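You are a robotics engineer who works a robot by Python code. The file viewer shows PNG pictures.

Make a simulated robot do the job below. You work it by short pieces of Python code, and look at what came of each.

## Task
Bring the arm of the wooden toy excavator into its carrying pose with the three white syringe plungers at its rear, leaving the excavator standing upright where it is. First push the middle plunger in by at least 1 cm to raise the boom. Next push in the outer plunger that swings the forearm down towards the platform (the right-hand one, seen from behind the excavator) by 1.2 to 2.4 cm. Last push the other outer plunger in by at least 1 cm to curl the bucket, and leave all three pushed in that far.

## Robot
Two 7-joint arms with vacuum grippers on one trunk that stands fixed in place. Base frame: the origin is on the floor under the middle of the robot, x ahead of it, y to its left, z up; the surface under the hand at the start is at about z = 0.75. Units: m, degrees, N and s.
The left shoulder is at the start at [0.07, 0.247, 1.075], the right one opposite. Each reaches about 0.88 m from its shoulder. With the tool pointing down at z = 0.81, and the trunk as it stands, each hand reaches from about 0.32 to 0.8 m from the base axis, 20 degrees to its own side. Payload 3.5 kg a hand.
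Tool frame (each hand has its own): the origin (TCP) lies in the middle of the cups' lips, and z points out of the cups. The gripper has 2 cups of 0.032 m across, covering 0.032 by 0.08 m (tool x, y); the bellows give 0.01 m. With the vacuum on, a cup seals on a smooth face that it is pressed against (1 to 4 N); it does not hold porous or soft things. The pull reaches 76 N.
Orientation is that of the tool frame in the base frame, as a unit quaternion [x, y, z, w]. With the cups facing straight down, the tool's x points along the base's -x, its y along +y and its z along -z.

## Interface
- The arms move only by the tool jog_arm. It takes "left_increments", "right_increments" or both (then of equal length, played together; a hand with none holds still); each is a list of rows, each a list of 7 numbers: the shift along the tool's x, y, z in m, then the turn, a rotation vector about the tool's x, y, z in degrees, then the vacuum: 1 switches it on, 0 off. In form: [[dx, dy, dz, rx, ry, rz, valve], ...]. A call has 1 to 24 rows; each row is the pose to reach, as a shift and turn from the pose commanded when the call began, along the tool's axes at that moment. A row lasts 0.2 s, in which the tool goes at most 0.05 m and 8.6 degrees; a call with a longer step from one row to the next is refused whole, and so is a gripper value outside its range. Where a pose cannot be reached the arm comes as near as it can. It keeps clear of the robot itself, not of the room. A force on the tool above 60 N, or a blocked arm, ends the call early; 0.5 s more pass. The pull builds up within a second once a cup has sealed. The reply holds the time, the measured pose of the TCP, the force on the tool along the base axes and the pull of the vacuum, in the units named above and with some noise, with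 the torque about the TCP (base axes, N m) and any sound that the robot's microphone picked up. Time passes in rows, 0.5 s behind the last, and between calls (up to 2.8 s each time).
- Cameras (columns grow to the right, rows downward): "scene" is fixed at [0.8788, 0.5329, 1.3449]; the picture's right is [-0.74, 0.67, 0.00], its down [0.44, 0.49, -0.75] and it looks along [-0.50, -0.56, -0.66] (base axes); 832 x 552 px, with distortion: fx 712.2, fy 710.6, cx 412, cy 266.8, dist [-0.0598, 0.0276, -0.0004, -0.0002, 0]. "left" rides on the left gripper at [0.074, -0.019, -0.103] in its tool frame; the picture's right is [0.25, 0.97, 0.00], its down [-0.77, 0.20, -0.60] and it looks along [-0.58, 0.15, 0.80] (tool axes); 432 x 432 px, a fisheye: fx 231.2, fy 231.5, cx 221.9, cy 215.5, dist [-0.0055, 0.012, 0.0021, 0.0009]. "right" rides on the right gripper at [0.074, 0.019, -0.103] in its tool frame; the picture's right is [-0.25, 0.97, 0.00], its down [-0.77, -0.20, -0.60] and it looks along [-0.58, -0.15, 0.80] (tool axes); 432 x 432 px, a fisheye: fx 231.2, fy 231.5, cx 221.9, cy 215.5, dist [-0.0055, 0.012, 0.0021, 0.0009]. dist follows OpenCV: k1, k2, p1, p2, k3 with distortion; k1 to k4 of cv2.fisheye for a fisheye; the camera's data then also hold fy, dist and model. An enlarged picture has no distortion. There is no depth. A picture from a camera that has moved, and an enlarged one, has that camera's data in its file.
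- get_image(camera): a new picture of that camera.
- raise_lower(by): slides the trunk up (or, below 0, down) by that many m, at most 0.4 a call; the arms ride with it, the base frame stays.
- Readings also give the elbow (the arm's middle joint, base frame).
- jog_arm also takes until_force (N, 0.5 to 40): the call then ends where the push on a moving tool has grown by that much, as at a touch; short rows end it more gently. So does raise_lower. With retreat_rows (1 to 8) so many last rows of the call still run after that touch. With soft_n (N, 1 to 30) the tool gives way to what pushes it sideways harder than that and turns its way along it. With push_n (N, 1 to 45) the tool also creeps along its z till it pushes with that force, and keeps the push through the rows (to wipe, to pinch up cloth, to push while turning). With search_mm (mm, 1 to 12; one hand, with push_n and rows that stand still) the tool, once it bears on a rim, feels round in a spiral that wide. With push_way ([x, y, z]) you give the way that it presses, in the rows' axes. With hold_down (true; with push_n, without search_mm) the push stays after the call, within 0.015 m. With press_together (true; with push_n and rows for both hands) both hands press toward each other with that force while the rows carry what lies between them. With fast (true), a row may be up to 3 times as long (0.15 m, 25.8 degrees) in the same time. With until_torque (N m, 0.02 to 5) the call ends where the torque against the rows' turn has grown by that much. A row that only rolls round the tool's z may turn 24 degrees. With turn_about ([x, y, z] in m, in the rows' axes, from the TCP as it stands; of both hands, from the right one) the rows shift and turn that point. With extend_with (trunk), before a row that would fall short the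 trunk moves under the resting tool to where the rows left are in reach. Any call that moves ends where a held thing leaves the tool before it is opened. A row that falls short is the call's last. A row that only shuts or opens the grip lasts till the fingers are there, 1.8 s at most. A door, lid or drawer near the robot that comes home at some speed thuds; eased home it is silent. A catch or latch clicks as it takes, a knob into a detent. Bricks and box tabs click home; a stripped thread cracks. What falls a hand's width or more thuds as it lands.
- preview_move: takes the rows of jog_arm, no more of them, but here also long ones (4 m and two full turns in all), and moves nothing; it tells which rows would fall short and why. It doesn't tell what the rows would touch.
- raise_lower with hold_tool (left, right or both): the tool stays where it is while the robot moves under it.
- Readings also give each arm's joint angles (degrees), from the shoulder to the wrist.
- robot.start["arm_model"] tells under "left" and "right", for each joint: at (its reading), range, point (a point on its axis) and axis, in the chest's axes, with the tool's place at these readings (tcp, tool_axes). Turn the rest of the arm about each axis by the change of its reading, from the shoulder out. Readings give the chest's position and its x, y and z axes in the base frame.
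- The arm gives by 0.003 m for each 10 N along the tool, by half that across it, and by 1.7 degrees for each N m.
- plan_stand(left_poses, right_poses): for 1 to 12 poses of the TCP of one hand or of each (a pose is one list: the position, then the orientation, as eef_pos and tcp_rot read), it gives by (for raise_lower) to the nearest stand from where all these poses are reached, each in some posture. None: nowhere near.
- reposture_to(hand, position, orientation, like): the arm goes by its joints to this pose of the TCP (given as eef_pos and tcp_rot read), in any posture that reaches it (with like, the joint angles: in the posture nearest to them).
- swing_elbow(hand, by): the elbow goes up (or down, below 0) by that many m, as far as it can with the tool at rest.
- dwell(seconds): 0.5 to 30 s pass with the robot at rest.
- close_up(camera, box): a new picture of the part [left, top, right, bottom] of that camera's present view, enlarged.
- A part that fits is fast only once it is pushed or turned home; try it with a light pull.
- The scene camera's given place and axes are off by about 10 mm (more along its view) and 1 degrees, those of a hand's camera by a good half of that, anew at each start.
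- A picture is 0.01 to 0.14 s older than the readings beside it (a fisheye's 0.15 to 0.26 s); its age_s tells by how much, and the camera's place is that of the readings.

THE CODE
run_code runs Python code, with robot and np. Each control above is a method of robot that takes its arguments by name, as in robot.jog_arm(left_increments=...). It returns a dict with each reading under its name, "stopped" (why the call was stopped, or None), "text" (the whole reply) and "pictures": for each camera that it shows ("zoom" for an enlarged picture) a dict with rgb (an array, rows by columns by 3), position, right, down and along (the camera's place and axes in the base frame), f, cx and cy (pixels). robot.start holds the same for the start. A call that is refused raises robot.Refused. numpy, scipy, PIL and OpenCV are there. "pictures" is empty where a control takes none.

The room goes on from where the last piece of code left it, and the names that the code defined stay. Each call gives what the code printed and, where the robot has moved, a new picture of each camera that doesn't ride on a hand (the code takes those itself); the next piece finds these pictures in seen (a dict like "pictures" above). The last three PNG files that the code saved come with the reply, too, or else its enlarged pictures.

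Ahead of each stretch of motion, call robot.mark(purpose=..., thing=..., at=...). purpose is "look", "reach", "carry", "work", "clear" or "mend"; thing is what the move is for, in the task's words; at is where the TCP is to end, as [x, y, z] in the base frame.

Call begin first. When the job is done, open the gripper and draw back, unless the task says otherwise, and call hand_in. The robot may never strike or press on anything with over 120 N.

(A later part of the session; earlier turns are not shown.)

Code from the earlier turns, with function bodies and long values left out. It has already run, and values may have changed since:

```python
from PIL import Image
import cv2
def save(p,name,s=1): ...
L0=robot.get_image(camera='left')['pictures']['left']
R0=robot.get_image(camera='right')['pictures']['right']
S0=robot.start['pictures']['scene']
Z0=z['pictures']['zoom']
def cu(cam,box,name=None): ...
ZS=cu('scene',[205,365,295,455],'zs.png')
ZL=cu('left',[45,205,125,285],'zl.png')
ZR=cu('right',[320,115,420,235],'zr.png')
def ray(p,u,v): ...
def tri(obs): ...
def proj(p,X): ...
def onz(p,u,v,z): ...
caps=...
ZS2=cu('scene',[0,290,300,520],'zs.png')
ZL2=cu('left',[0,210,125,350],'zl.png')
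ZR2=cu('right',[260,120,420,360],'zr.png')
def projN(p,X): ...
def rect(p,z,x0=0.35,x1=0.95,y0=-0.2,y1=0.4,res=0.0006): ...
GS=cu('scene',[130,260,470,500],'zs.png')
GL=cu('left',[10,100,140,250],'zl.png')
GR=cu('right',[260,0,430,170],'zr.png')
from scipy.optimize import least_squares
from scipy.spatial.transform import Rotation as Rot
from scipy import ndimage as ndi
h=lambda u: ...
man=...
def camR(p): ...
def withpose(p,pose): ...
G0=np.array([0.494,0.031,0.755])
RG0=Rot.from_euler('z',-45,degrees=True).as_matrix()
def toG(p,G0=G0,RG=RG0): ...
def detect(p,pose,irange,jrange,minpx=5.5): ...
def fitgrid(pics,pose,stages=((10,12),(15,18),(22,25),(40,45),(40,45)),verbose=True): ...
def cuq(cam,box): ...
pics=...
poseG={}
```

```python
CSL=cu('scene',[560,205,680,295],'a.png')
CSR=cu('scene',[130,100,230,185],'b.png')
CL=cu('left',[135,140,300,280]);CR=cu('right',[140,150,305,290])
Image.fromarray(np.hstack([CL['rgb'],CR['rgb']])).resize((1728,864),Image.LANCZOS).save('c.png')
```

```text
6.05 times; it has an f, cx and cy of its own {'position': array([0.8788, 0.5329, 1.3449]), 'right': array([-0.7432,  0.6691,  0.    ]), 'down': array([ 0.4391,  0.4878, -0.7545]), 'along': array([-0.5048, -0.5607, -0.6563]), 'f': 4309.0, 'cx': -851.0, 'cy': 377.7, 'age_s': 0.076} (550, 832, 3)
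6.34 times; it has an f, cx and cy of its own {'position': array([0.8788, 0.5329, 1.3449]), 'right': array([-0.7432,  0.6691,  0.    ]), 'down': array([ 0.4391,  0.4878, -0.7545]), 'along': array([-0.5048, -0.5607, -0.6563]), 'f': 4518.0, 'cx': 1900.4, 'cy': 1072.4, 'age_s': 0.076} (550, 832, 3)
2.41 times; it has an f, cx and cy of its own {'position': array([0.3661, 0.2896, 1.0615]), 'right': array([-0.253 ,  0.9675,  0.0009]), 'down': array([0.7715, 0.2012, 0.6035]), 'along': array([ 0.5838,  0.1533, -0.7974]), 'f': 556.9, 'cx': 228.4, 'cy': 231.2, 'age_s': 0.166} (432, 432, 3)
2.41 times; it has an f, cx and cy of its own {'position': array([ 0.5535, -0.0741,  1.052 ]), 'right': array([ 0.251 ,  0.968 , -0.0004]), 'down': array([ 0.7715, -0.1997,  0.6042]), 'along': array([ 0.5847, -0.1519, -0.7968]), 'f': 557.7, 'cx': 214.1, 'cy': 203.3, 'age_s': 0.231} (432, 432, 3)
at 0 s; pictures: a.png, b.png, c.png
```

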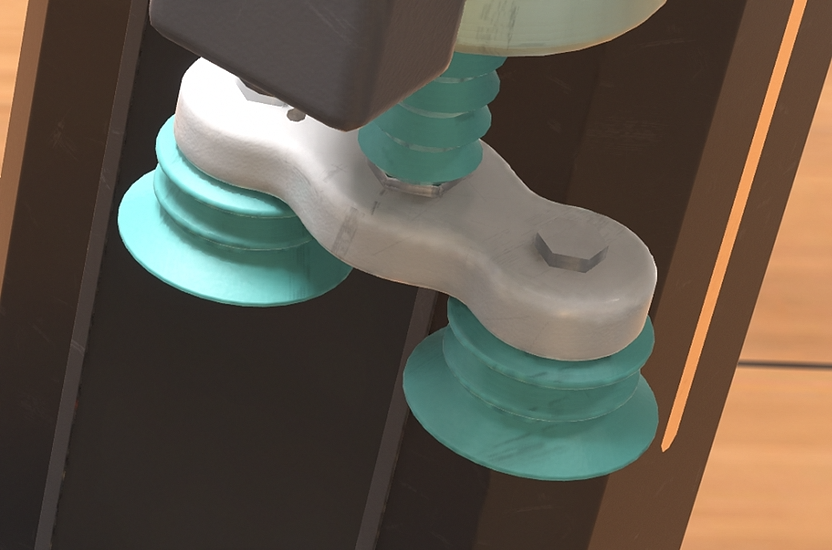

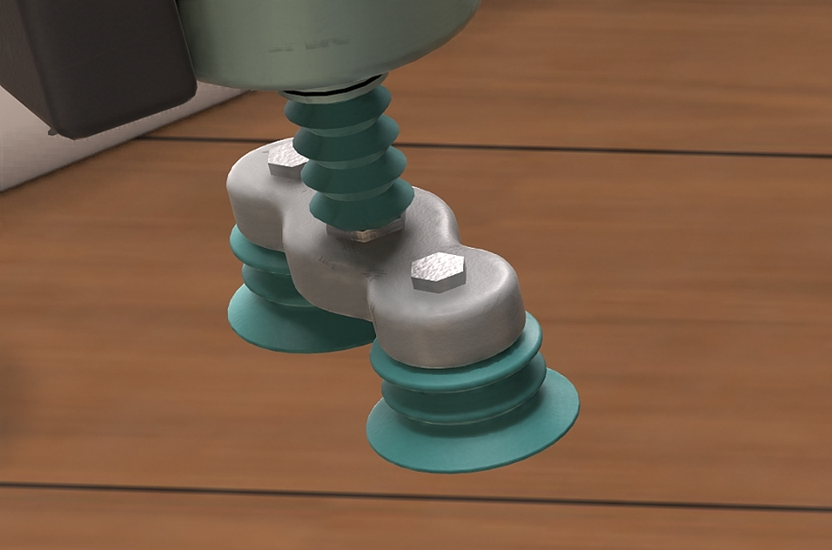

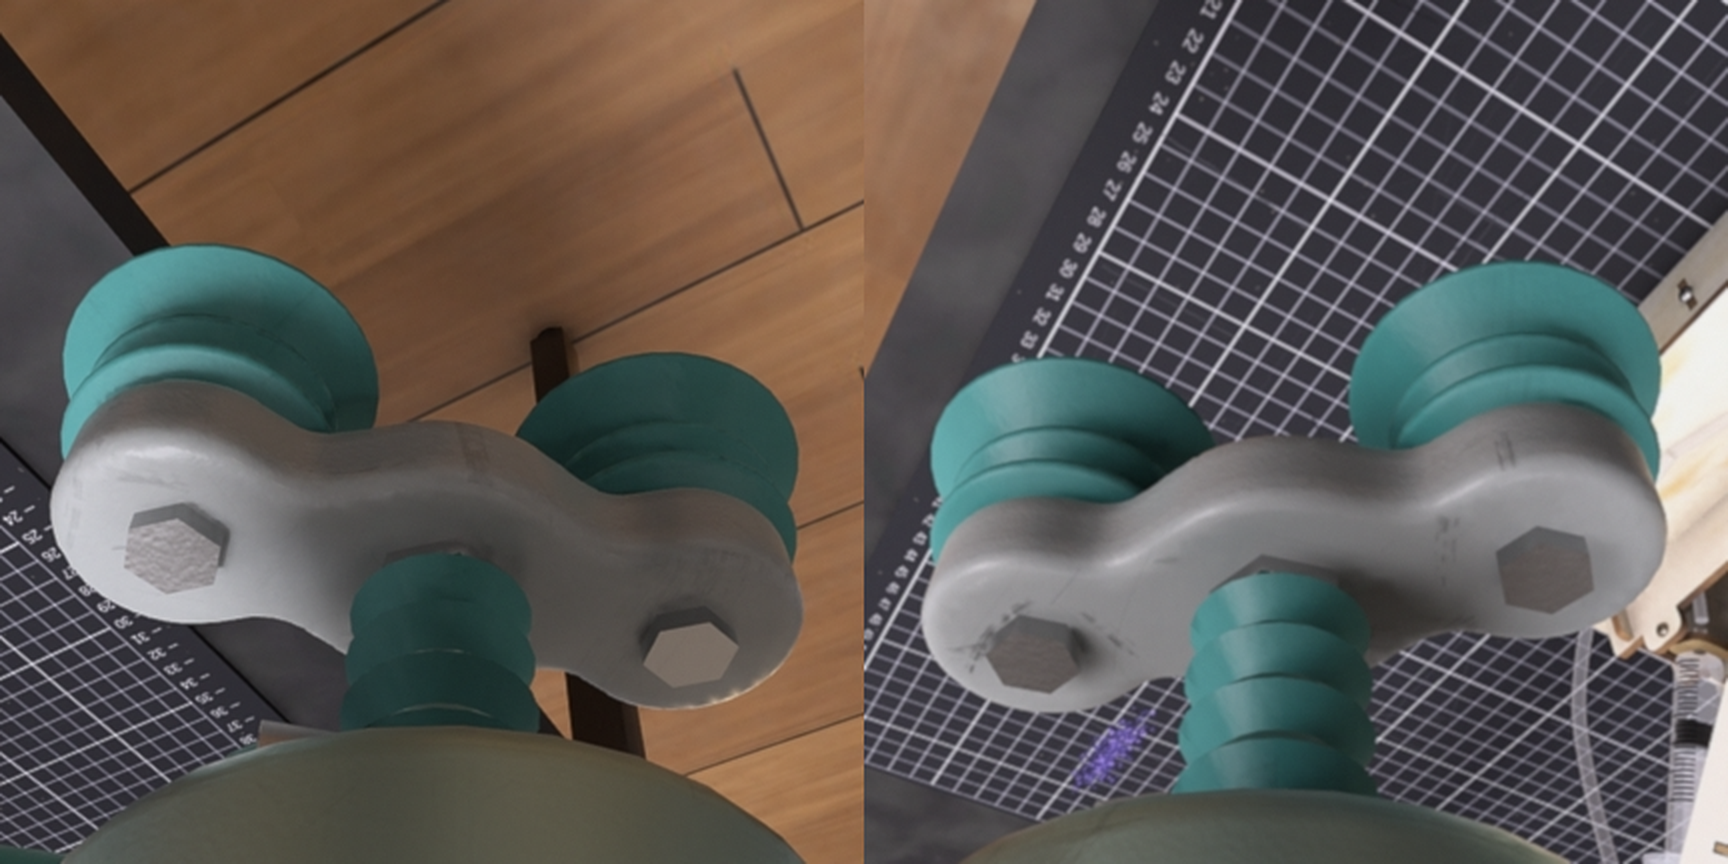

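```python
st=robot.start
def TP(r,hand): return np.array(r[hand+'_eef_pos']),Rot.from_quat(r[hand+'_tcp_rot']).as_matrix()
lips=[('scene',CSL,'left',1,[(403,380),(412,350),(420,420),(460,456),(510,476),(560,480),(610,470),(645,445),(658,410),(645,377)]),
('scene',CSL,'left',-1,[(118,215),(128,187),(135,255),(180,288),(230,304),(280,305),(330,290)]),
('scene',CSR,'right',1,[(366,430),(375,406),(385,458),(440,472),(500,466),(550,445),(580,405),(565,378)]),
('scene',CSR,'right',-1,[(227,313),(240,337),(290,352),(340,347),(236,291)]),
('left',CL,'left',-1,[(h(u),h(v)) for u,v in [(63,352),(80,297),(130,256),(200,243),(270,258),(340,305),(378,380),(374,415)]]),
('left',CL,'left',1,[(h(u),h(v)) for u,v in [(520,432),(560,385),(620,357),(680,352),(740,370),(785,415),(798,465)]]),
('right',CR,'right',-1,[(h(u-864),h(v)) for u,v in [(931,455),(950,405),(1000,369),(1070,357),(1140,373),(1195,412)]]),
('right',CR,'right',1,[(h(u-864),h(v)) for u,v in [(1349,405),(1370,345),(1430,287),(1520,261),(1590,273),(1645,320),(1661,375)]])]
def lipres(x,lips=lips):
    g0=x[:3];RG=Rot.from_euler('z',x[3]).as_matrix();s=x[4];out=[]
    for c,p,hand,sg,pts in lips:
        P,R=TP(st,hand);k=5 if hand=='left' else 11
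        P=P+x[k:k+3];R=Rot.from_rotvec(x[k+3:k+6]).as_matrix()@R
        q=withpose(p,poseG[c])
        for u,v in pts:
            o,d=ray(q,u,v);o=R.T@(g0+s*RG@o-P);d=R.T@RG@d
            X=o+d*(-0.0005-o[2])/d[2];out.append((np.hypot(X[0],X[1]-sg*0.024)-0.016)/0.0003)
    return np.r_[out,x[5:8]/0.0005,x[8:11]/0.003,x[11:14]/0.0005,x[14:17]/0.003,(s-1)/0.02]
r=least_squares(lipres,np.r_[G0,np.radians(-45.3),1,np.zeros(12)],x_scale=0.01)
print(r.x,np.degrees(r.x[3]),np.sqrt(np.mean(r.fun**2)))
print(np.sqrt(np.diag(np.linalg.inv(r.jac.T@r.jac)))[:5])
gx=r.x.copy()
def g2b(X): return gx[:3]+gx[4]*Rot.from_euler('z',gx[3]).apply(X)
def Wp(p,pose):
    return withpose(p,np.r_[g2b(pose[:3]),(Rot.from_euler('z',gx[3])*Rot.from_rotvec(pose[3:])).as_rotvec()])
W=lambda p,c:Wp(p,poseG[c])
print('bolt L',tri([(W(CSL,'scene'),572,238),(W(CL,'left'),h(691),h(654))]),st['left_eef_pos'])
print('bolt R',tri([(W(CSR,'scene'),438,267),(W(CR,'right'),h(1545-864),h(571))]),st['right_eef_pos'])
for k,o in caps.items():
    print(k,tri([(W(p,c),u,v) for (p,u,v),c in zip(o,('scene','left','right'))]))
for c,p in (('scene',S0),('left',L0),('right',R0)): print(c,W(p,c)['position']-p['position'])
ZR3=cuq('right',[325,140,405,230]);save(ZR3,'a.png',2)
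ZL3=cuq('left',[25,215,105,295]);save(ZL3,'b.png',2)
ZR4=cuq('right',[280,160,370,270]);save(ZR4,'c.png',2)
```

```text
[ 0.4908  0.0331  0.755  -0.7878  0.9939  0.0005 -0.0013 -0.0001  0.0009
  0.0037 -0.0004 -0.0005  0.0013  0.0001 -0.0005 -0.0009 -0.0009] -45.13893404814792 1.1926108146767582
[0.0004 0.0004 0.0004 0.0014 0.0012]
bolt L (array([0.4403, 0.3334, 0.9869]), [np.float64(0.0), np.float64(0.0)]) [0.4396, 0.3108, 0.9593]
bolt R (array([ 0.6256, -0.0701,  0.9764]), [np.float64(0.2), np.float64(0.2)]) [0.6264, -0.0952, 0.9492]
A (array([0.6621, 0.1156, 0.8   ]), [np.float64(0.1), np.float64(0.1), np.float64(0.1)])
M (array([0.6869, 0.1348, 0.8001]), [np.float64(0.2), np.float64(0.1), np.float64(0.2)])
B (array([0.7124, 0.1528, 0.8004]), [np.float64(0.3), np.float64(0.5), np.float64(0.4)])
scene [-0.014   0.0017 -0.014 ]
left [ 0.0062  0.0033 -0.0027]
right [-0.0006  0.0004 -0.0065]
at 0 s; pictures: a.png, b.png, c.png
```

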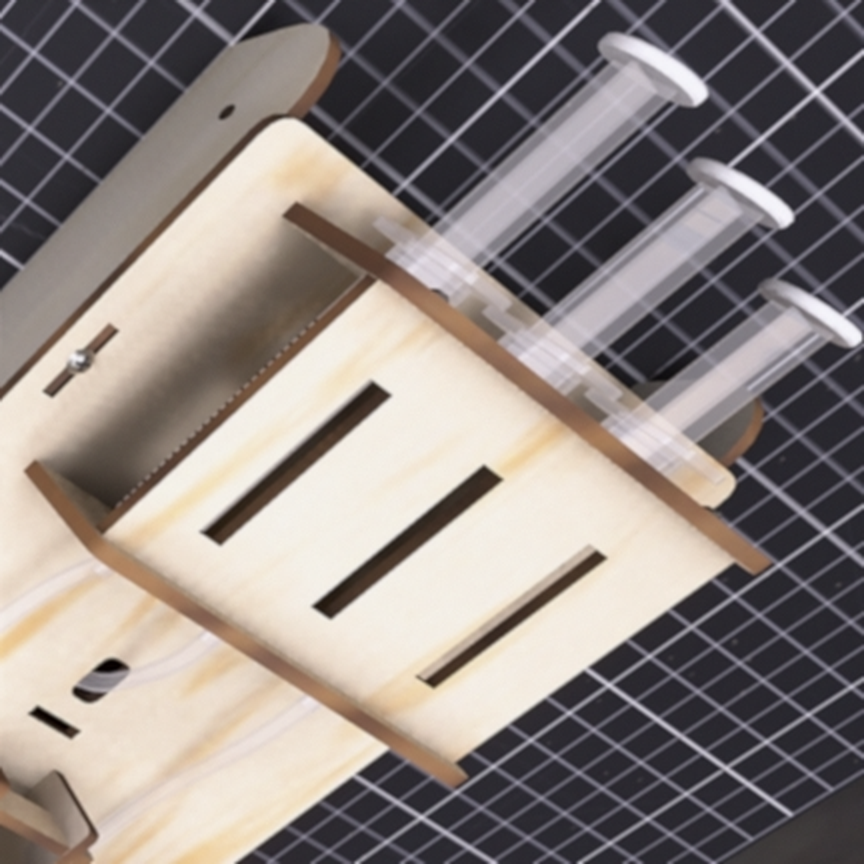

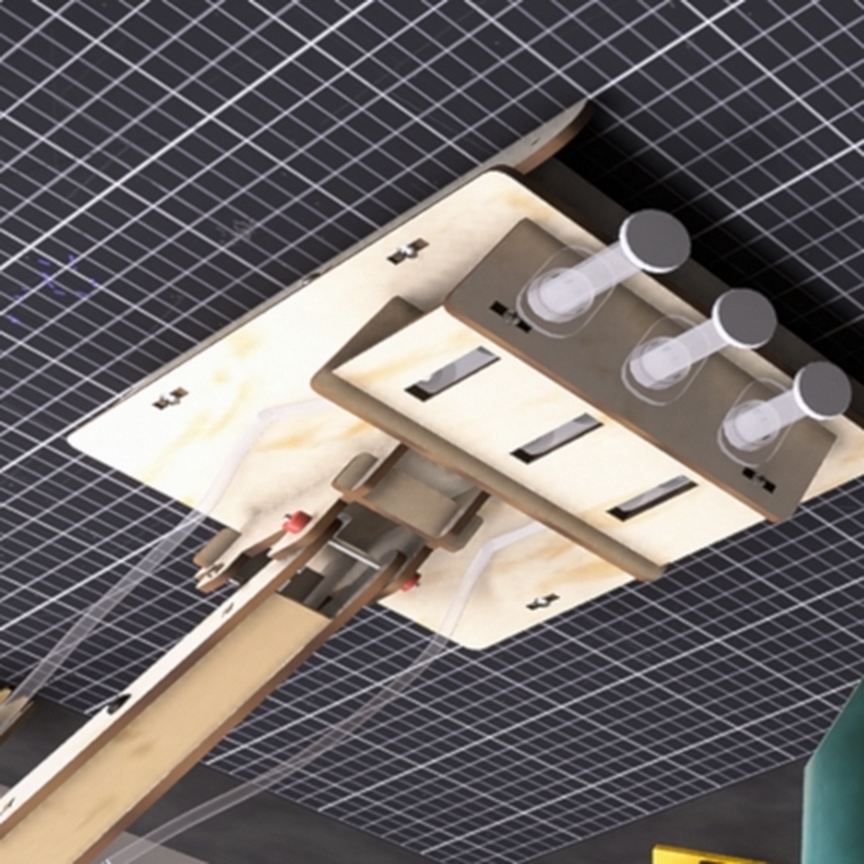

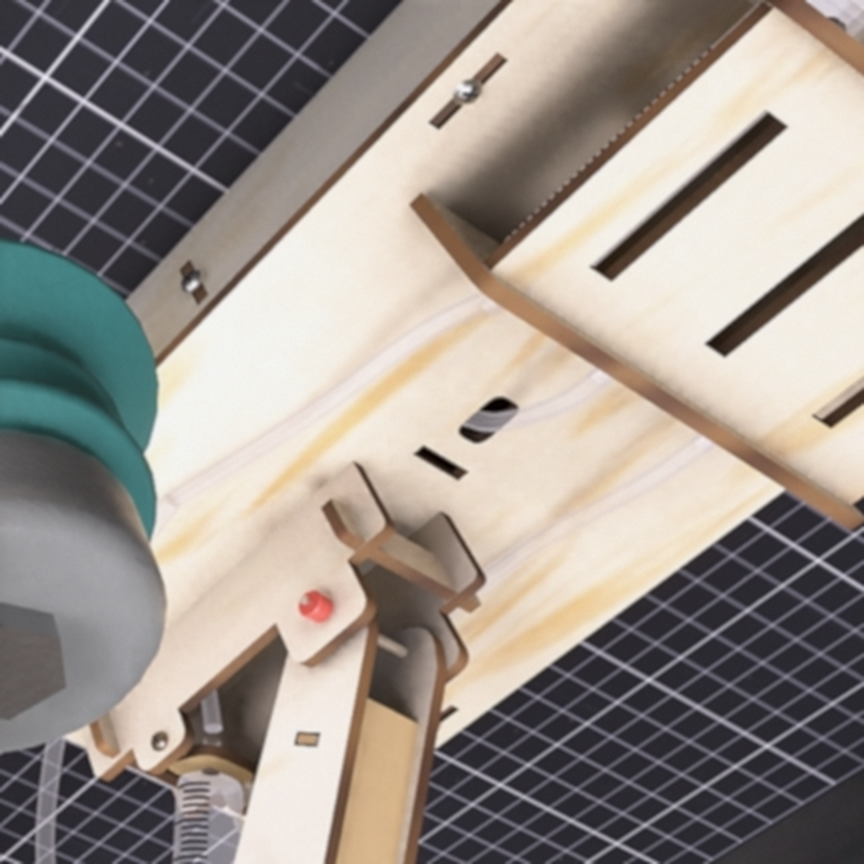

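```python
s0=W(Z0,'scene');s2=W(ZS2,'scene');sz=W(ZS,'scene');r3=W(ZR3,'right');l3=W(ZL3,'left');r4=W(ZR4,'right');l2=W(ZL2,'left');r2=W(ZR2,'right')
F={
'screwRR':[(r3,h(79),h(360)),(l3,h(406),h(252)),(r4,h(467),h(91))],
'screwFR':[(s0,10,85),(s2,286,179),(l3,h(169),h(400))],
'screwFL':[(s2,156,422),(l3,h(541),h(602))],
'top_rear_R':[(s0,467,71),(r3,h(377),h(282)),(l3,h(443),h(307))],
'top_front_R':[(s0,296,66),(r3,h(104),h(535)),(l3,h(333),h(372))],
'top_rear_L':[(s0,377,349),(r3,h(734),h(561)),(l3,h(764),h(519))],
'top_front_L':[(s0,181,342),(r3,h(456),h(762)),(l3,h(661),h(571))],
'redR':[(r4,h(316),h(606)),(l3,h(295),h(521))],
'platRR':[(s0,531,93),(r3,h(287),h(118)),(l3,h(497),h(169))],
'platFL':[(s2,23,433),(l3,h(473),h(649))],
}
P3={}
for k,o in F.items():
    P3[k],e=tri(o);print(k,P3[k],e)
zp=P3['screwRR'][2]
P3['screwRL']=onz(s0,255,437,zp);print(P3['screwRL'])
for a,b in (('top_rear_R','top_rear_L'),('top_front_R','top_front_L'),('screwRR','screwRL'),('screwRL','screwFL'),('screwRR','screwFR')):
    d=P3[b]-P3[a];print(a,b,np.linalg.norm(d),np.degrees(np.arctan2(d[1],d[0])))
```

```text
screwRR [0.7002 0.0383 0.7861] [np.float64(0.3), np.float64(0.3), np.float64(0.0)]
screwFR [ 0.7853 -0.0464  0.7863] [np.float64(0.2), np.float64(0.0), np.float64(0.2)]
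screwFL [0.8723 0.0401 0.7863] [np.float64(0.0), np.float64(0.0)]
top_rear_R [0.6825 0.0711 0.8149] [np.float64(1.1), np.float64(1.1), np.float64(1.5)]
top_front_R [0.7208 0.0333 0.813 ] [np.float64(0.4), np.float64(0.3), np.float64(0.3)]
top_rear_L [0.7536 0.1419 0.8152] [np.float64(1.9), np.float64(1.3), np.float64(2.5)]
top_front_L [0.7929 0.1051 0.8138] [np.float64(0.2), np.float64(0.8), np.float64(0.9)]
redR [0.7955 0.0035 0.8136] [np.float64(0.1), np.float64(0.1)]
platRR [0.6627 0.0688 0.7861] [np.float64(0.3), np.float64(0.4), np.float64(0.5)]
platFL [0.9116 0.01   0.7855] [np.float64(0.4), np.float64(0.4)]
[0.7878 0.1253 0.7861]
top_rear_R top_rear_L 0.10034175534932005 44.869772367746144
top_front_R top_front_L 0.1017524242049128 44.875571436251725
screwRR screwRL 0.12341923879607392 44.79679079427057
screwRL screwFL 0.11997850158477084 -45.22790558450528
screwRR screwFR 0.12011519387811447 -44.89765839213398
at 0 s; pictures: none, as the robot has not moved
```

```python
yaw=np.radians(-45.1);fw=np.array([np.cos(yaw),np.sin(yaw),0]);lf=np.array([-np.sin(yaw),np.cos(yaw),0]);up=np.array([0,0,1.])
RE=np.stack([fw,lf,up],1)
CAP={k:tri([(W(p,c),u,v) for (p,u,v),c in zip(o,('scene','left','right'))])[0] for k,o in caps.items()}
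E=lambda X:RE.T@(np.array(X)-CAP['M']);Eb=lambda e:CAP['M']+RE@np.array(e)
for k in CAP: print(k,E(CAP[k]))
for k in P3: print(k,E(P3[k]))
tilt=np.radians(6)
zt=fw*np.cos(tilt)-up*np.sin(tilt);xt=-lf;yt=np.cross(zt,xt);RT=np.stack([xt,yt,zt],1)
tcp_for=lambda e:Eb(e)-0.024*yt
cmdP,cmdR=TP(st,'left')
def rows_for(poses,P0,R0):
    return [list(R0.T@(P-P0))+list(Rot.from_matrix(R0.T@R).as_rotvec(degrees=True))+[0] for P,R in poses]
P1=tcp_for([-0.015,0,0]);rv=Rot.from_matrix(cmdR.T@RT).as_rotvec();print(P1,np.degrees(np.linalg.norm(rv)))
n=22;poses=[]
c1=cmdP+(P1-cmdP)*0.35+up*0.01;c2=P1-fw*0.08+up*0.01
for k in range(1,n+1):
    t=k/n;s=t*t*(3-2*t);tr=min(1,k/(n-2));sr=tr*tr*(3-2*tr)
    poses.append(((1-s)**3*cmdP+3*s*(1-s)**2*c1+3*s*s*(1-s)*c2+s**3*P1,cmdR@Rot.from_rotvec(rv*sr).as_matrix()))
rows=rows_for(poses,cmdP,cmdR)
print(robot.preview_move(left_increments=rows)['text'])
print(robot.preview_move(left_increments=rows_for(poses[1::2]+[(tcp_for(e),RT) for e in ([0.025,0,0],[-.012,-.033,0],[.022,-.033,0],[-.005,.033,0],[.03,.033,0],[-.08,.033,.05])],cmdP,cmdR))['text'])
cu('scene',[540,0,832,300],'a.png');
```

```text
A [-0.0039 -0.031  -0.0001]
M [0. 0. 0.]
B [0.0052 0.0308 0.0004]
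screwRR [ 0.0777 -0.0586 -0.014 ]
screwFR [ 0.1979 -0.0582 -0.0138]
screwFL [ 0.1979  0.0646 -0.0138]
top_rear_R [ 0.042  -0.0481  0.0148]
top_front_R [ 0.0958 -0.0476  0.0129]
top_rear_L [0.0421 0.0523 0.0151]
top_front_L [0.0959 0.0542 0.0137]
redR [ 0.1696 -0.0156  0.0135]
platRR [ 0.0297 -0.0637 -0.014 ]
platFL [ 0.247   0.0711 -0.0146]
screwRL [ 0.078   0.0648 -0.014 ]
[0.6781 0.1436 0.824 ] 93.10376281033396
every row is in reach
every row is in reach
1.79 times; it has an f, cx and cy of its own {'position': array([0.8788, 0.5329, 1.3449]), 'right': array([-0.7432,  0.6691,  0.    ]), 'down': array([ 0.4391,  0.4878, -0.7545]), 'along': array([-0.5048, -0.5607, -0.6563]), 'f': 1273.9, 'cx': 32.9, 'cy': 489.4, 'age_s': 0.076} (550, 832, 3)
at 0 s; pictures: scene, a.png
```

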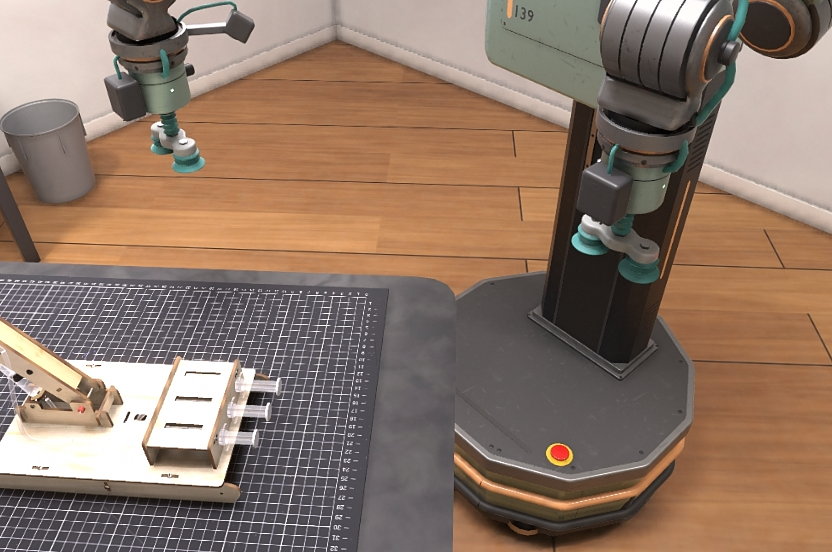

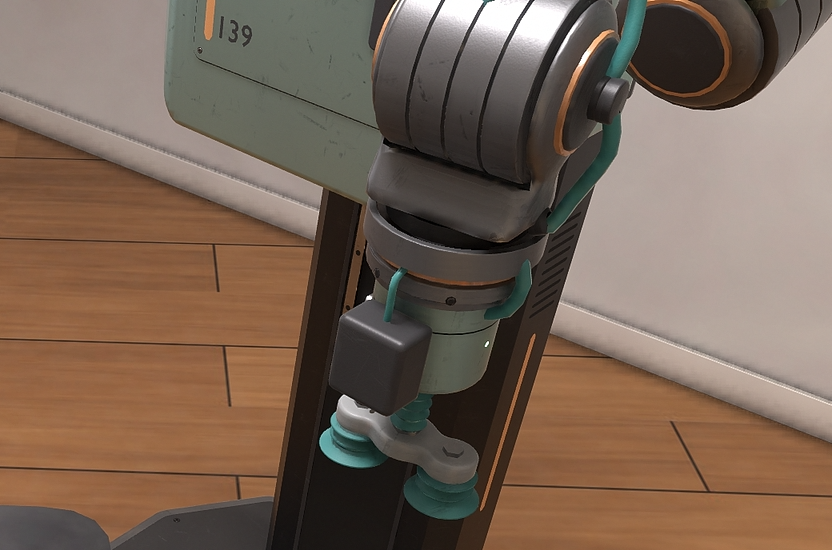

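```python
robot.mark(purpose='reach',thing='middle plunger',at=[float(v) for v in P1])
r=robot.jog_arm(left_increments=rows);print(r['text'])
cmdP,cmdR=P1.copy(),RT.copy()
def cupE(r):
    P,R=TP(r,'left');return E(P+0.024*R[:,1]),Rot.from_matrix(RT.T@R).as_rotvec(degrees=True),RE.T@np.array(r['left_ft_force'])
print(cupE(r))
def look():
    a=cuq('scene',[205,350,345,460]);b=cuq('right',[335,105,425,205]);c=cuq('left',[190,150,320,280])
    save(a,'a.png');save(b,'b.png',2);save(c,'c.png',2);return a,b,c
a1,b1,c1=look()
```

```text
clock: 4.7
left_eef_pos: [0.6767, 0.1437, 0.822]
left_tcp_rot: [-0.283, 0.69, -0.616, 0.254]
left_ft_force: [0.4, -0.2, -0.8]
left_ft_torque: [0.03, 0.0, -0.05]
left_pull: 0.1
left_joint angles: [95.5, 29.0, 24.0, 86.3, -54.7, 12.8, 9.7]
left_elbow: [0.3913, 0.4079, 1.076]
right_eef_pos: [0.6265, -0.0951, 0.9491]
right_tcp_rot: [-0.001, 1.0, 0.0, 0.0]
right_ft_force: [0.5, 0.6, -0.1]
right_ft_torque: [-0.04, 0.0, -0.03]
right_pull: 0.0
right_joint angles: [132.7, -7.1, 20.0, 75.7, 17.9, -56.0, 3.7]
right_elbow: [0.3536, -0.1906, 1.2928]
left joints allow a turn about the tool's z of: [200.0, -190.0]
trunk travel left (down, up): [-0.571, 0.269]
chest position: [0.0001, 0.0003, 1.0743]
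chest axes: [[1.0, 0.0, -0.0001], [0.0, 1.0, -0.0001], [0.0001, 0.0001, 1.0]]
(array([-0.0162, -0.0008, -0.0019]), array([-0.4419,  0.1904,  0.1282]), array([ 0.424 ,  0.1422, -0.8   ]))
at 5 s; pictures: scene, a.png, b.png, c.png
```

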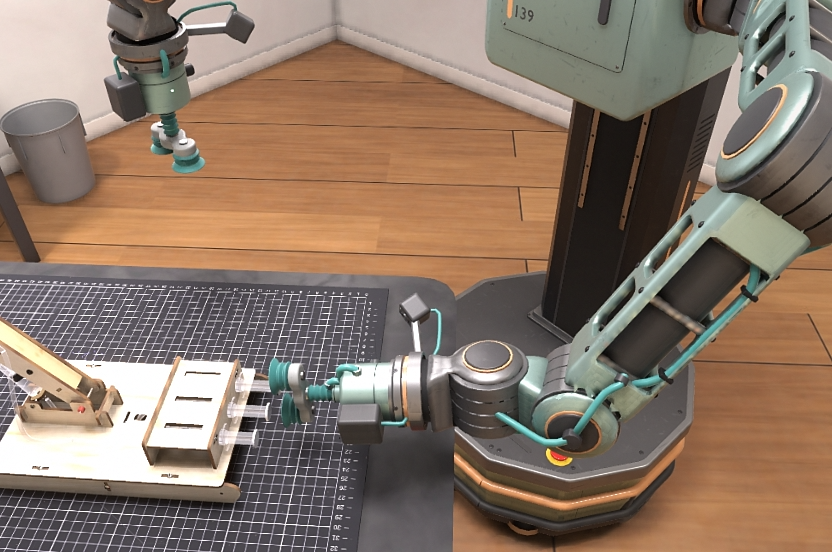

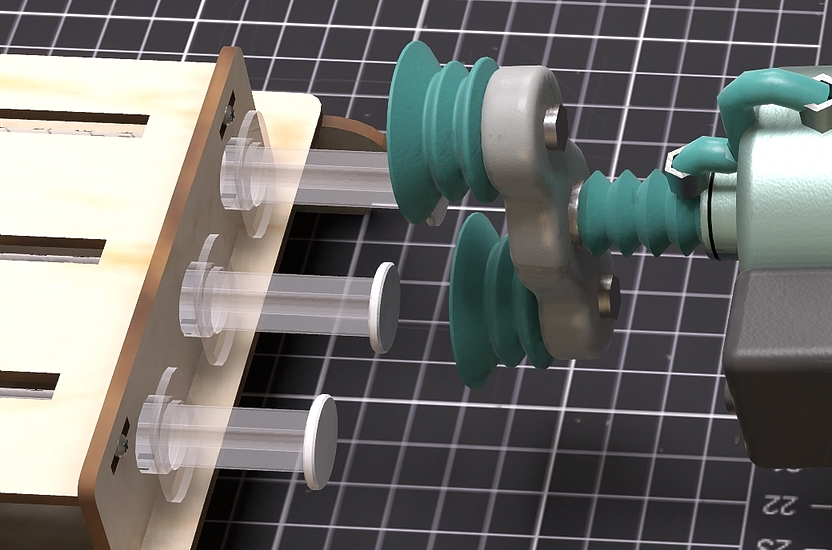

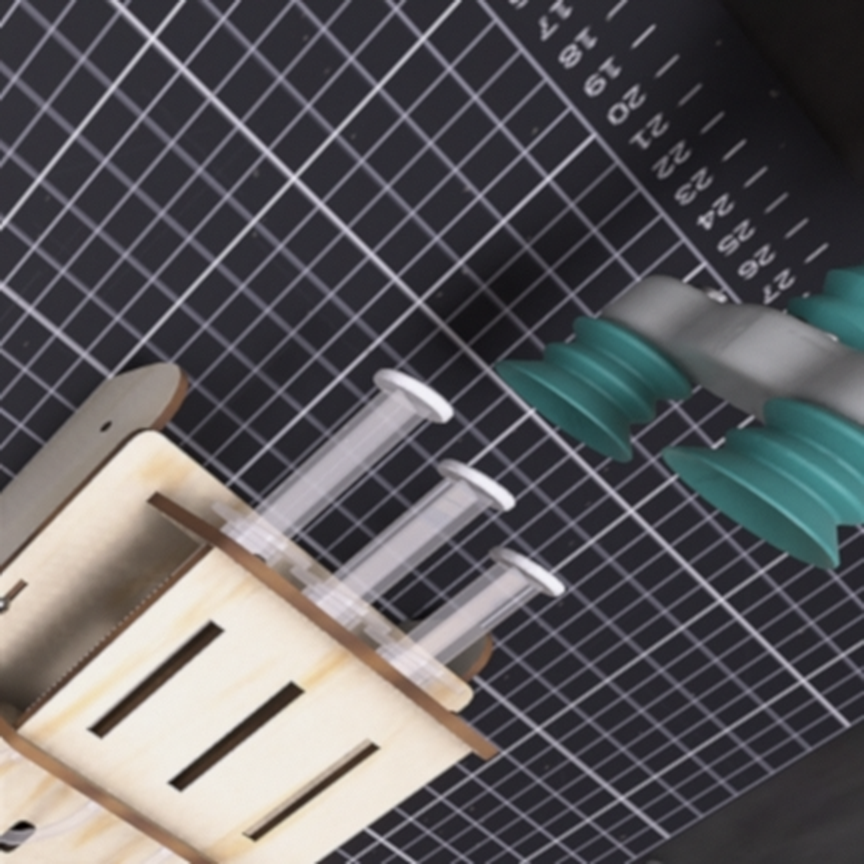

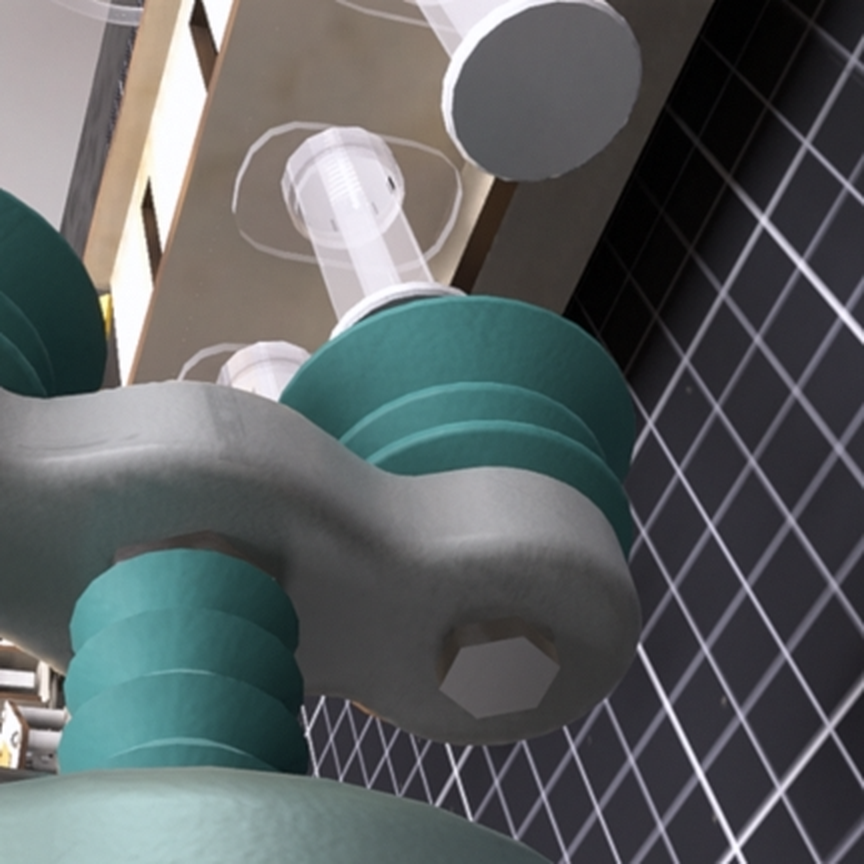

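```python
pr=fitgrid([b1,cuq('right',[225,70,305,150])],poseG['right'],stages=((40,45),(40,45)));print(pr-poseG['right'])
X,e=tri([(W(a1,'scene'),475,300.5),(Wp(b1,pr),h(563),h(412))]);print(E(X),e)
X,e=tri([(W(a1,'scene'),416,132),(Wp(b1,pr),h(749),h(508))]);print(E(X),e)
Lb=robot.get_image(camera='left')['pictures']['left'];Rb=robot.get_image(camera='right')['pictures']['right']
save(Lb,'a.png',2);save(Rb,'b.png',2)
REF=cuq('scene',[0,290,300,520])
```

```text
[208, 97] rms 0.2599770423855144 med 0.12529030633263005
[-0.0001  0.0002  0.     -0.0008 -0.0008 -0.0003]
[-0.0169 -0.0014  0.0019] [np.float64(0.4), np.float64(0.4)]
[-0.0117 -0.0016  0.0492] [np.float64(0.3), np.float64(0.3)]
at 5 s; pictures: a.png, b.png
```

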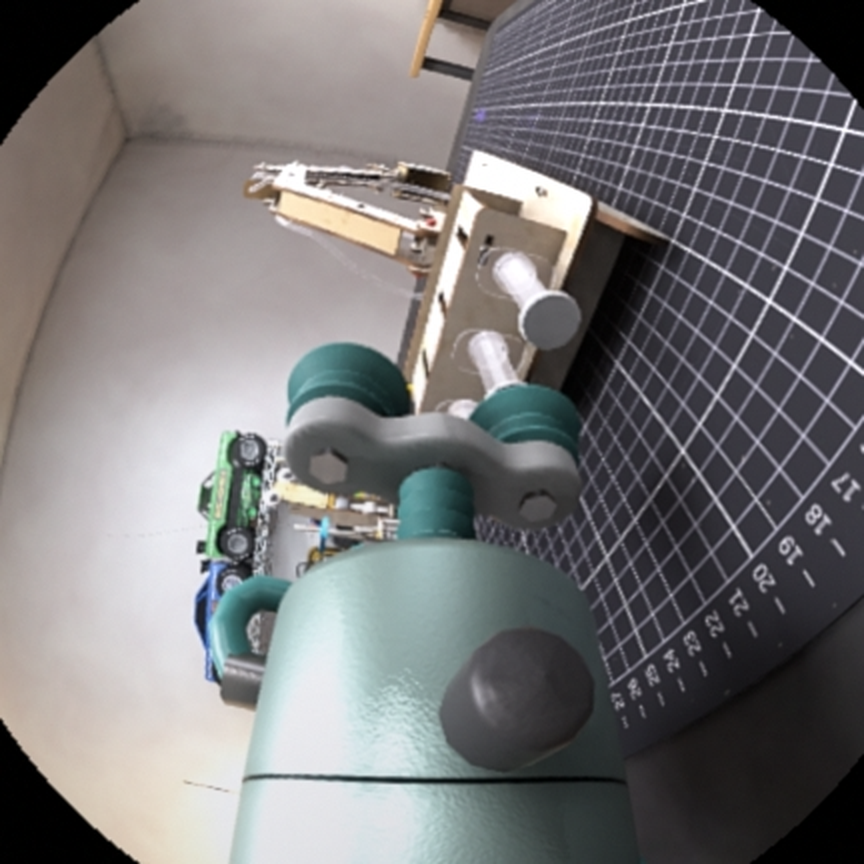

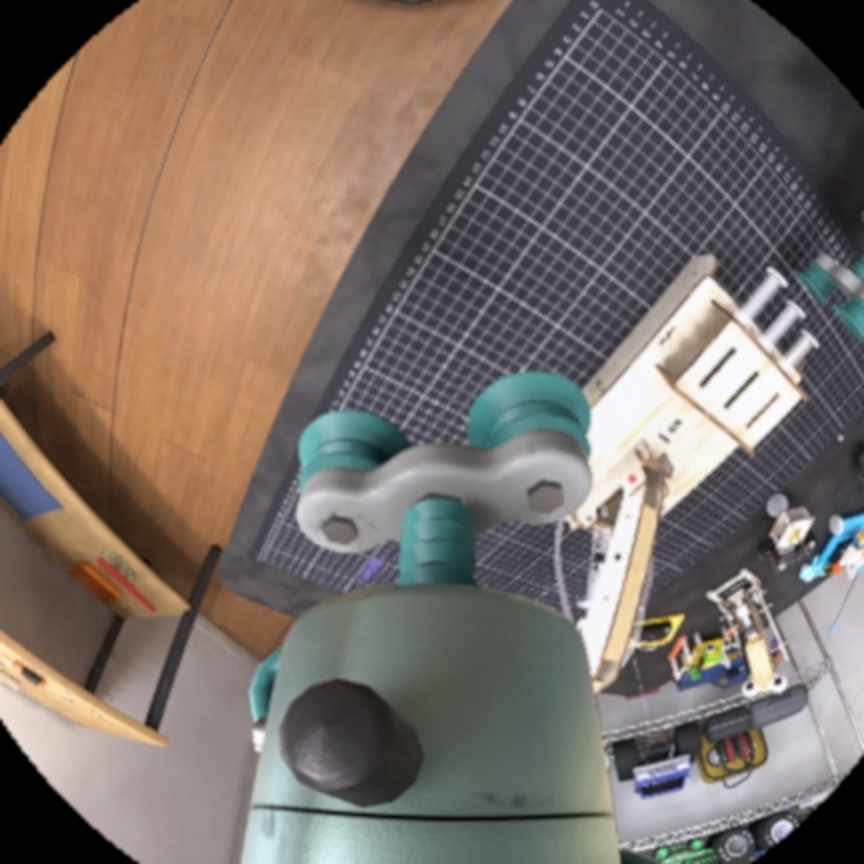

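```python
off=np.array([-0.0019,-0.0014,0.0019])
cur=np.array([-0.015,0,0])+off
def go(es,purpose,thing,**kw):
    global cmdP,cur
    poses=[(tcp_for(np.array(e)-off),RT) for e in es]
    robot.mark(purpose=purpose,thing=thing,at=[float(v) for v in poses[-1][0]])
    r=robot.jog_arm(left_increments=rows_for(poses,cmdP,cmdR),**kw)
    if r['stopped']:
        print('STOPPED',r['stopped']);cmdP=np.array(r['left_eef_pos']);cur=E(cmdP+0.024*yt)+off
    else:
        cmdP=poses[-1][0];cur=np.array(es[-1],float)
    print([l for l in r['text'].split('\n') if not l.startswith(('right','chest','trunk'))]);print(cupE(r));return r
es=[[f,0,0] for f in [-0.014,-0.010,-0.006,-0.003]+list(np.arange(-0.0015,0.0091,0.0015))]
r=go(es,'work','middle plunger',until_force=10)
a2,b2,c2=look()
```

```text
['clock: 7.5', 'left_eef_pos: [0.6965, 0.1254, 0.8215]', 'left_tcp_rot: [-0.283, 0.69, -0.616, 0.254]', 'left_ft_force: [-0.6, 0.9, 0.5]', 'left_ft_torque: [0.0, 0.03, 0.01]', 'left_pull: 0.1', 'left_joint angles: [94.0, 26.1, 25.9, 81.3, -52.5, 12.8, 12.9]', 'left_elbow: [0.3947, 0.3923, 1.0691]', "left joints allow a turn about the tool's z of: [210.0, -220.0]"]
(array([ 0.0107,  0.0003, -0.0024]), array([-0.4419,  0.1904,  0.1282]), array([-1.061 ,  0.2103,  0.5   ]))
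at 8 s; pictures: scene, a.png, b.png, c.png
```

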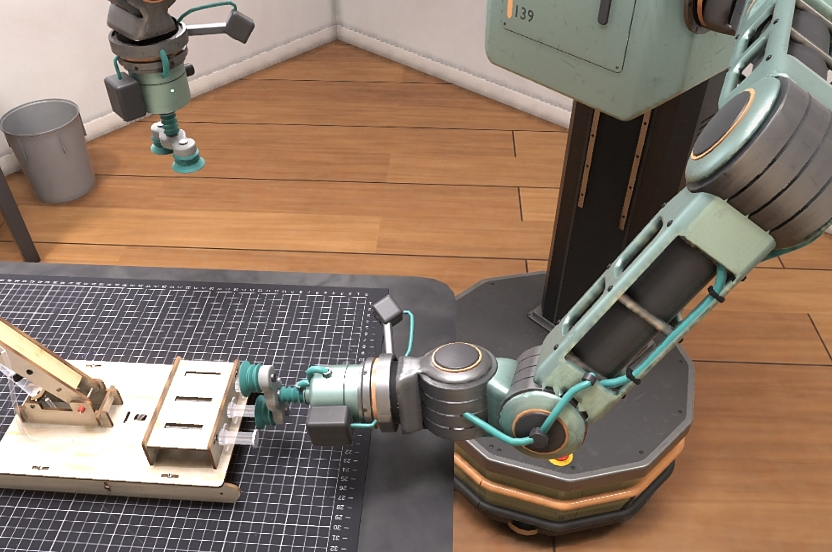

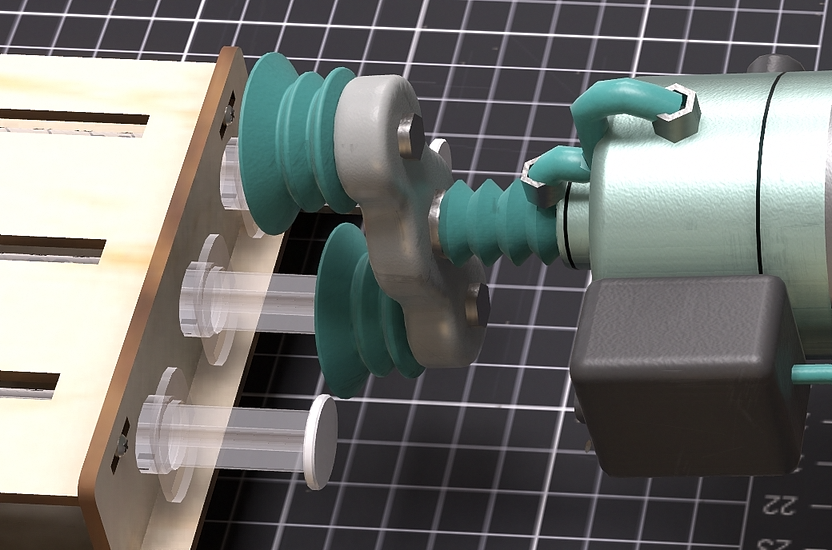

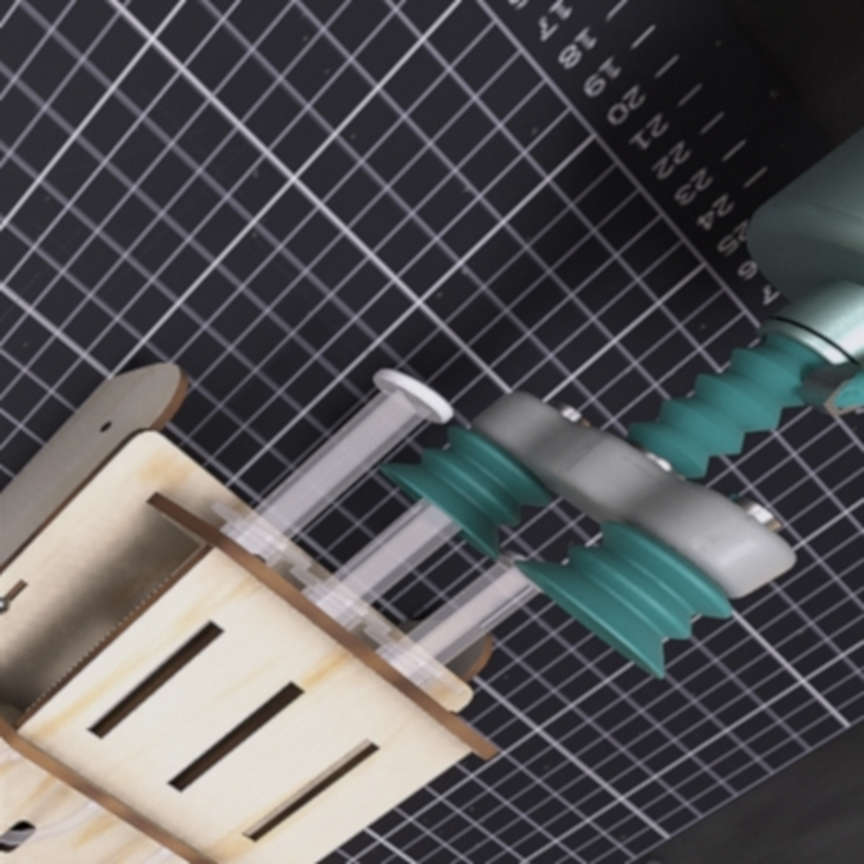

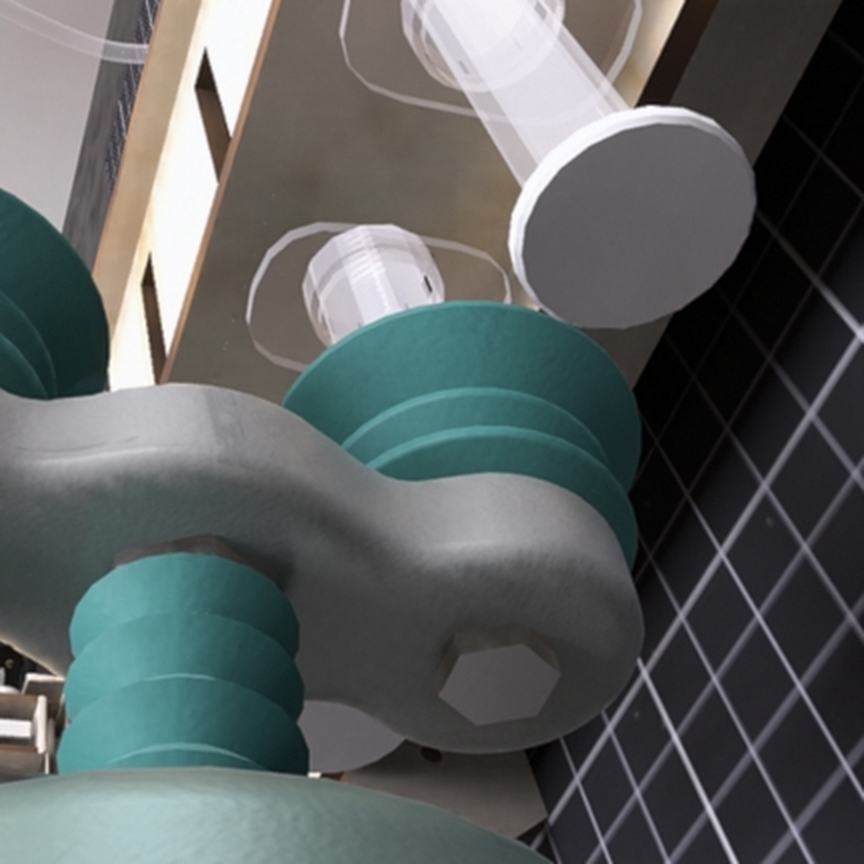

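```python
N=cuq('scene',[0,290,300,520])
Image.fromarray(np.hstack([REF['rgb'][:350,:416],N['rgb'][:350,:416]])).resize((1664,700),Image.LANCZOS).save('a.png')
save(cuq('right',[345,135,405,215]),'b.png',2)
save(cuq('scene',[160,365,280,445]),'c.png')
```

```text
at 8 s; pictures: a.png, b.png, c.png
```

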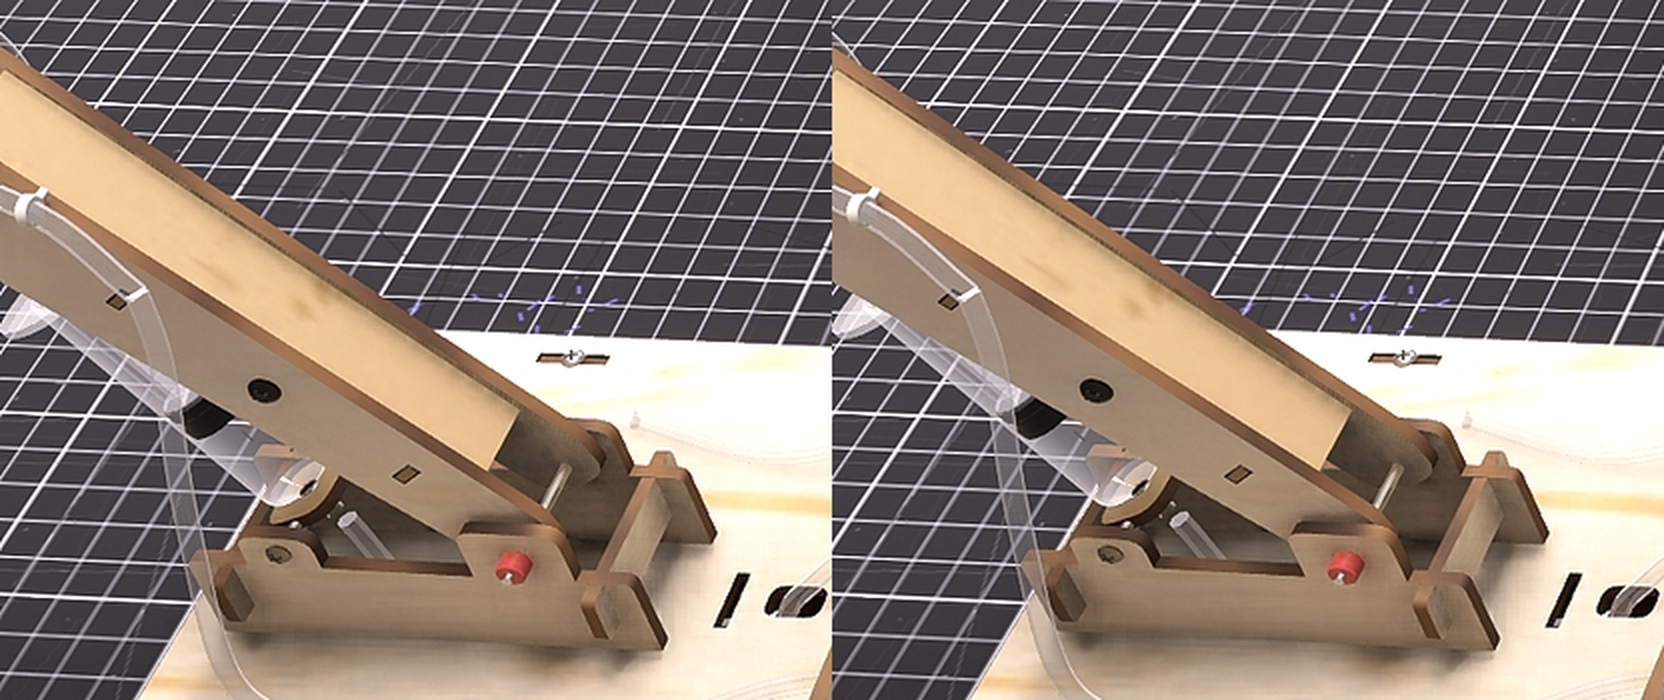

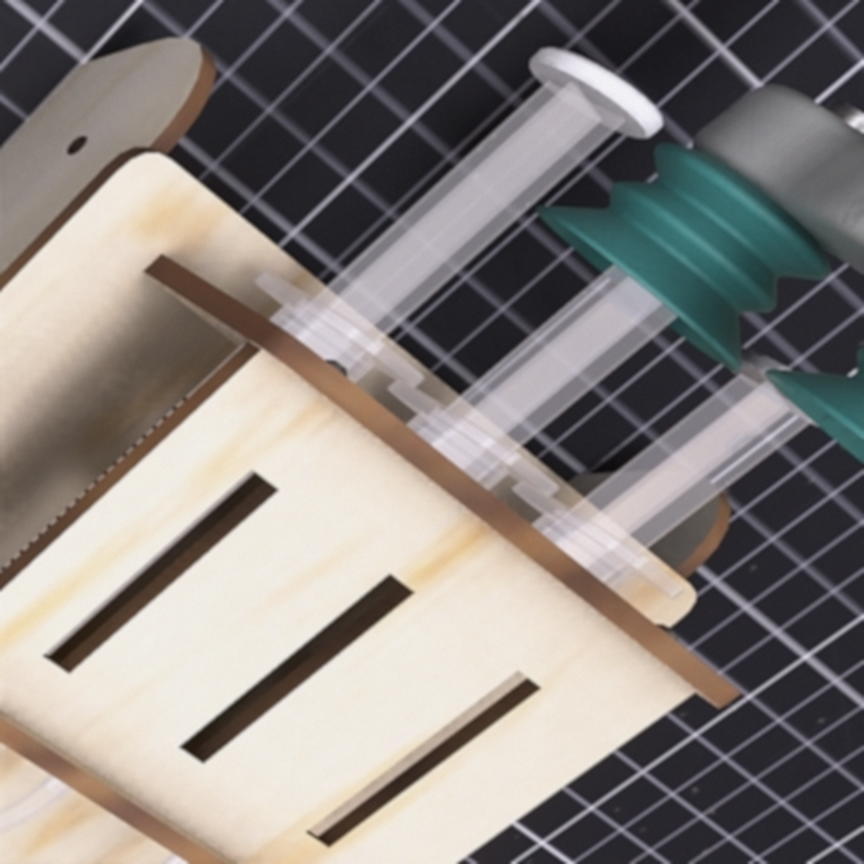

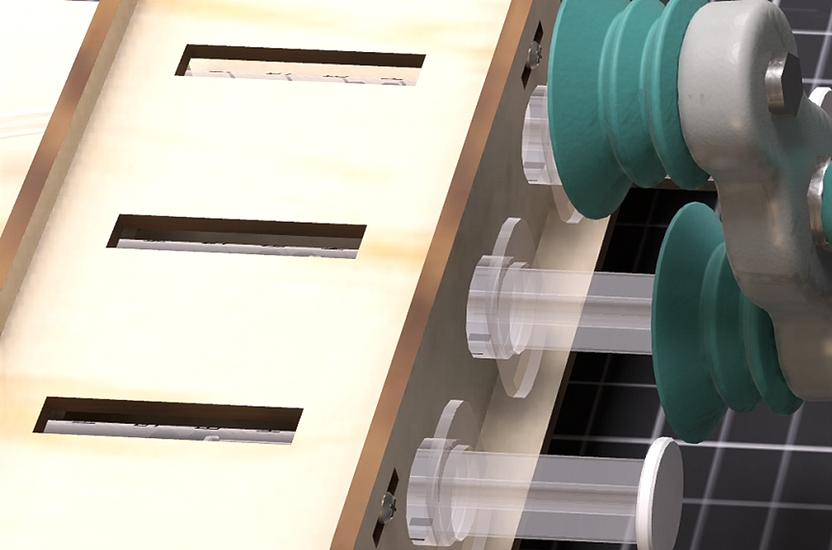

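```python
B0=cuq('scene',[0,330,130,430])
es=[[f,0,0] for f in np.arange(0.0105,0.0181,0.0015)]
r=go(es,'work','middle plunger',until_force=10)
a3,b3,c3=look()
N=cuq('scene',[0,290,300,520])
Image.fromarray(np.vstack([REF['rgb'],N['rgb']])).save('a.png')
```

```text
['clock: 9.2', 'left_eef_pos: [0.7033, 0.1204, 0.8223]', 'left_tcp_rot: [-0.283, 0.69, -0.616, 0.254]', 'left_ft_force: [0.8, 1.5, 0.3]', 'left_ft_torque: [0.06, 0.02, -0.05]', 'left_pull: 0.0', 'left_joint angles: [93.6, 25.2, 26.5, 79.9, -51.7, 12.8, 13.9]', 'left_elbow: [0.3981, 0.3897, 1.0659]', "left joints allow a turn about the tool's z of: [220.0, -220.0]"]
(array([ 0.0191,  0.0016, -0.0016]), array([-0.4419,  0.1904,  0.1282]), array([-0.4978,  1.6255,  0.3   ]))
at 9 s; pictures: scene, b.png, c.png, a.png
```

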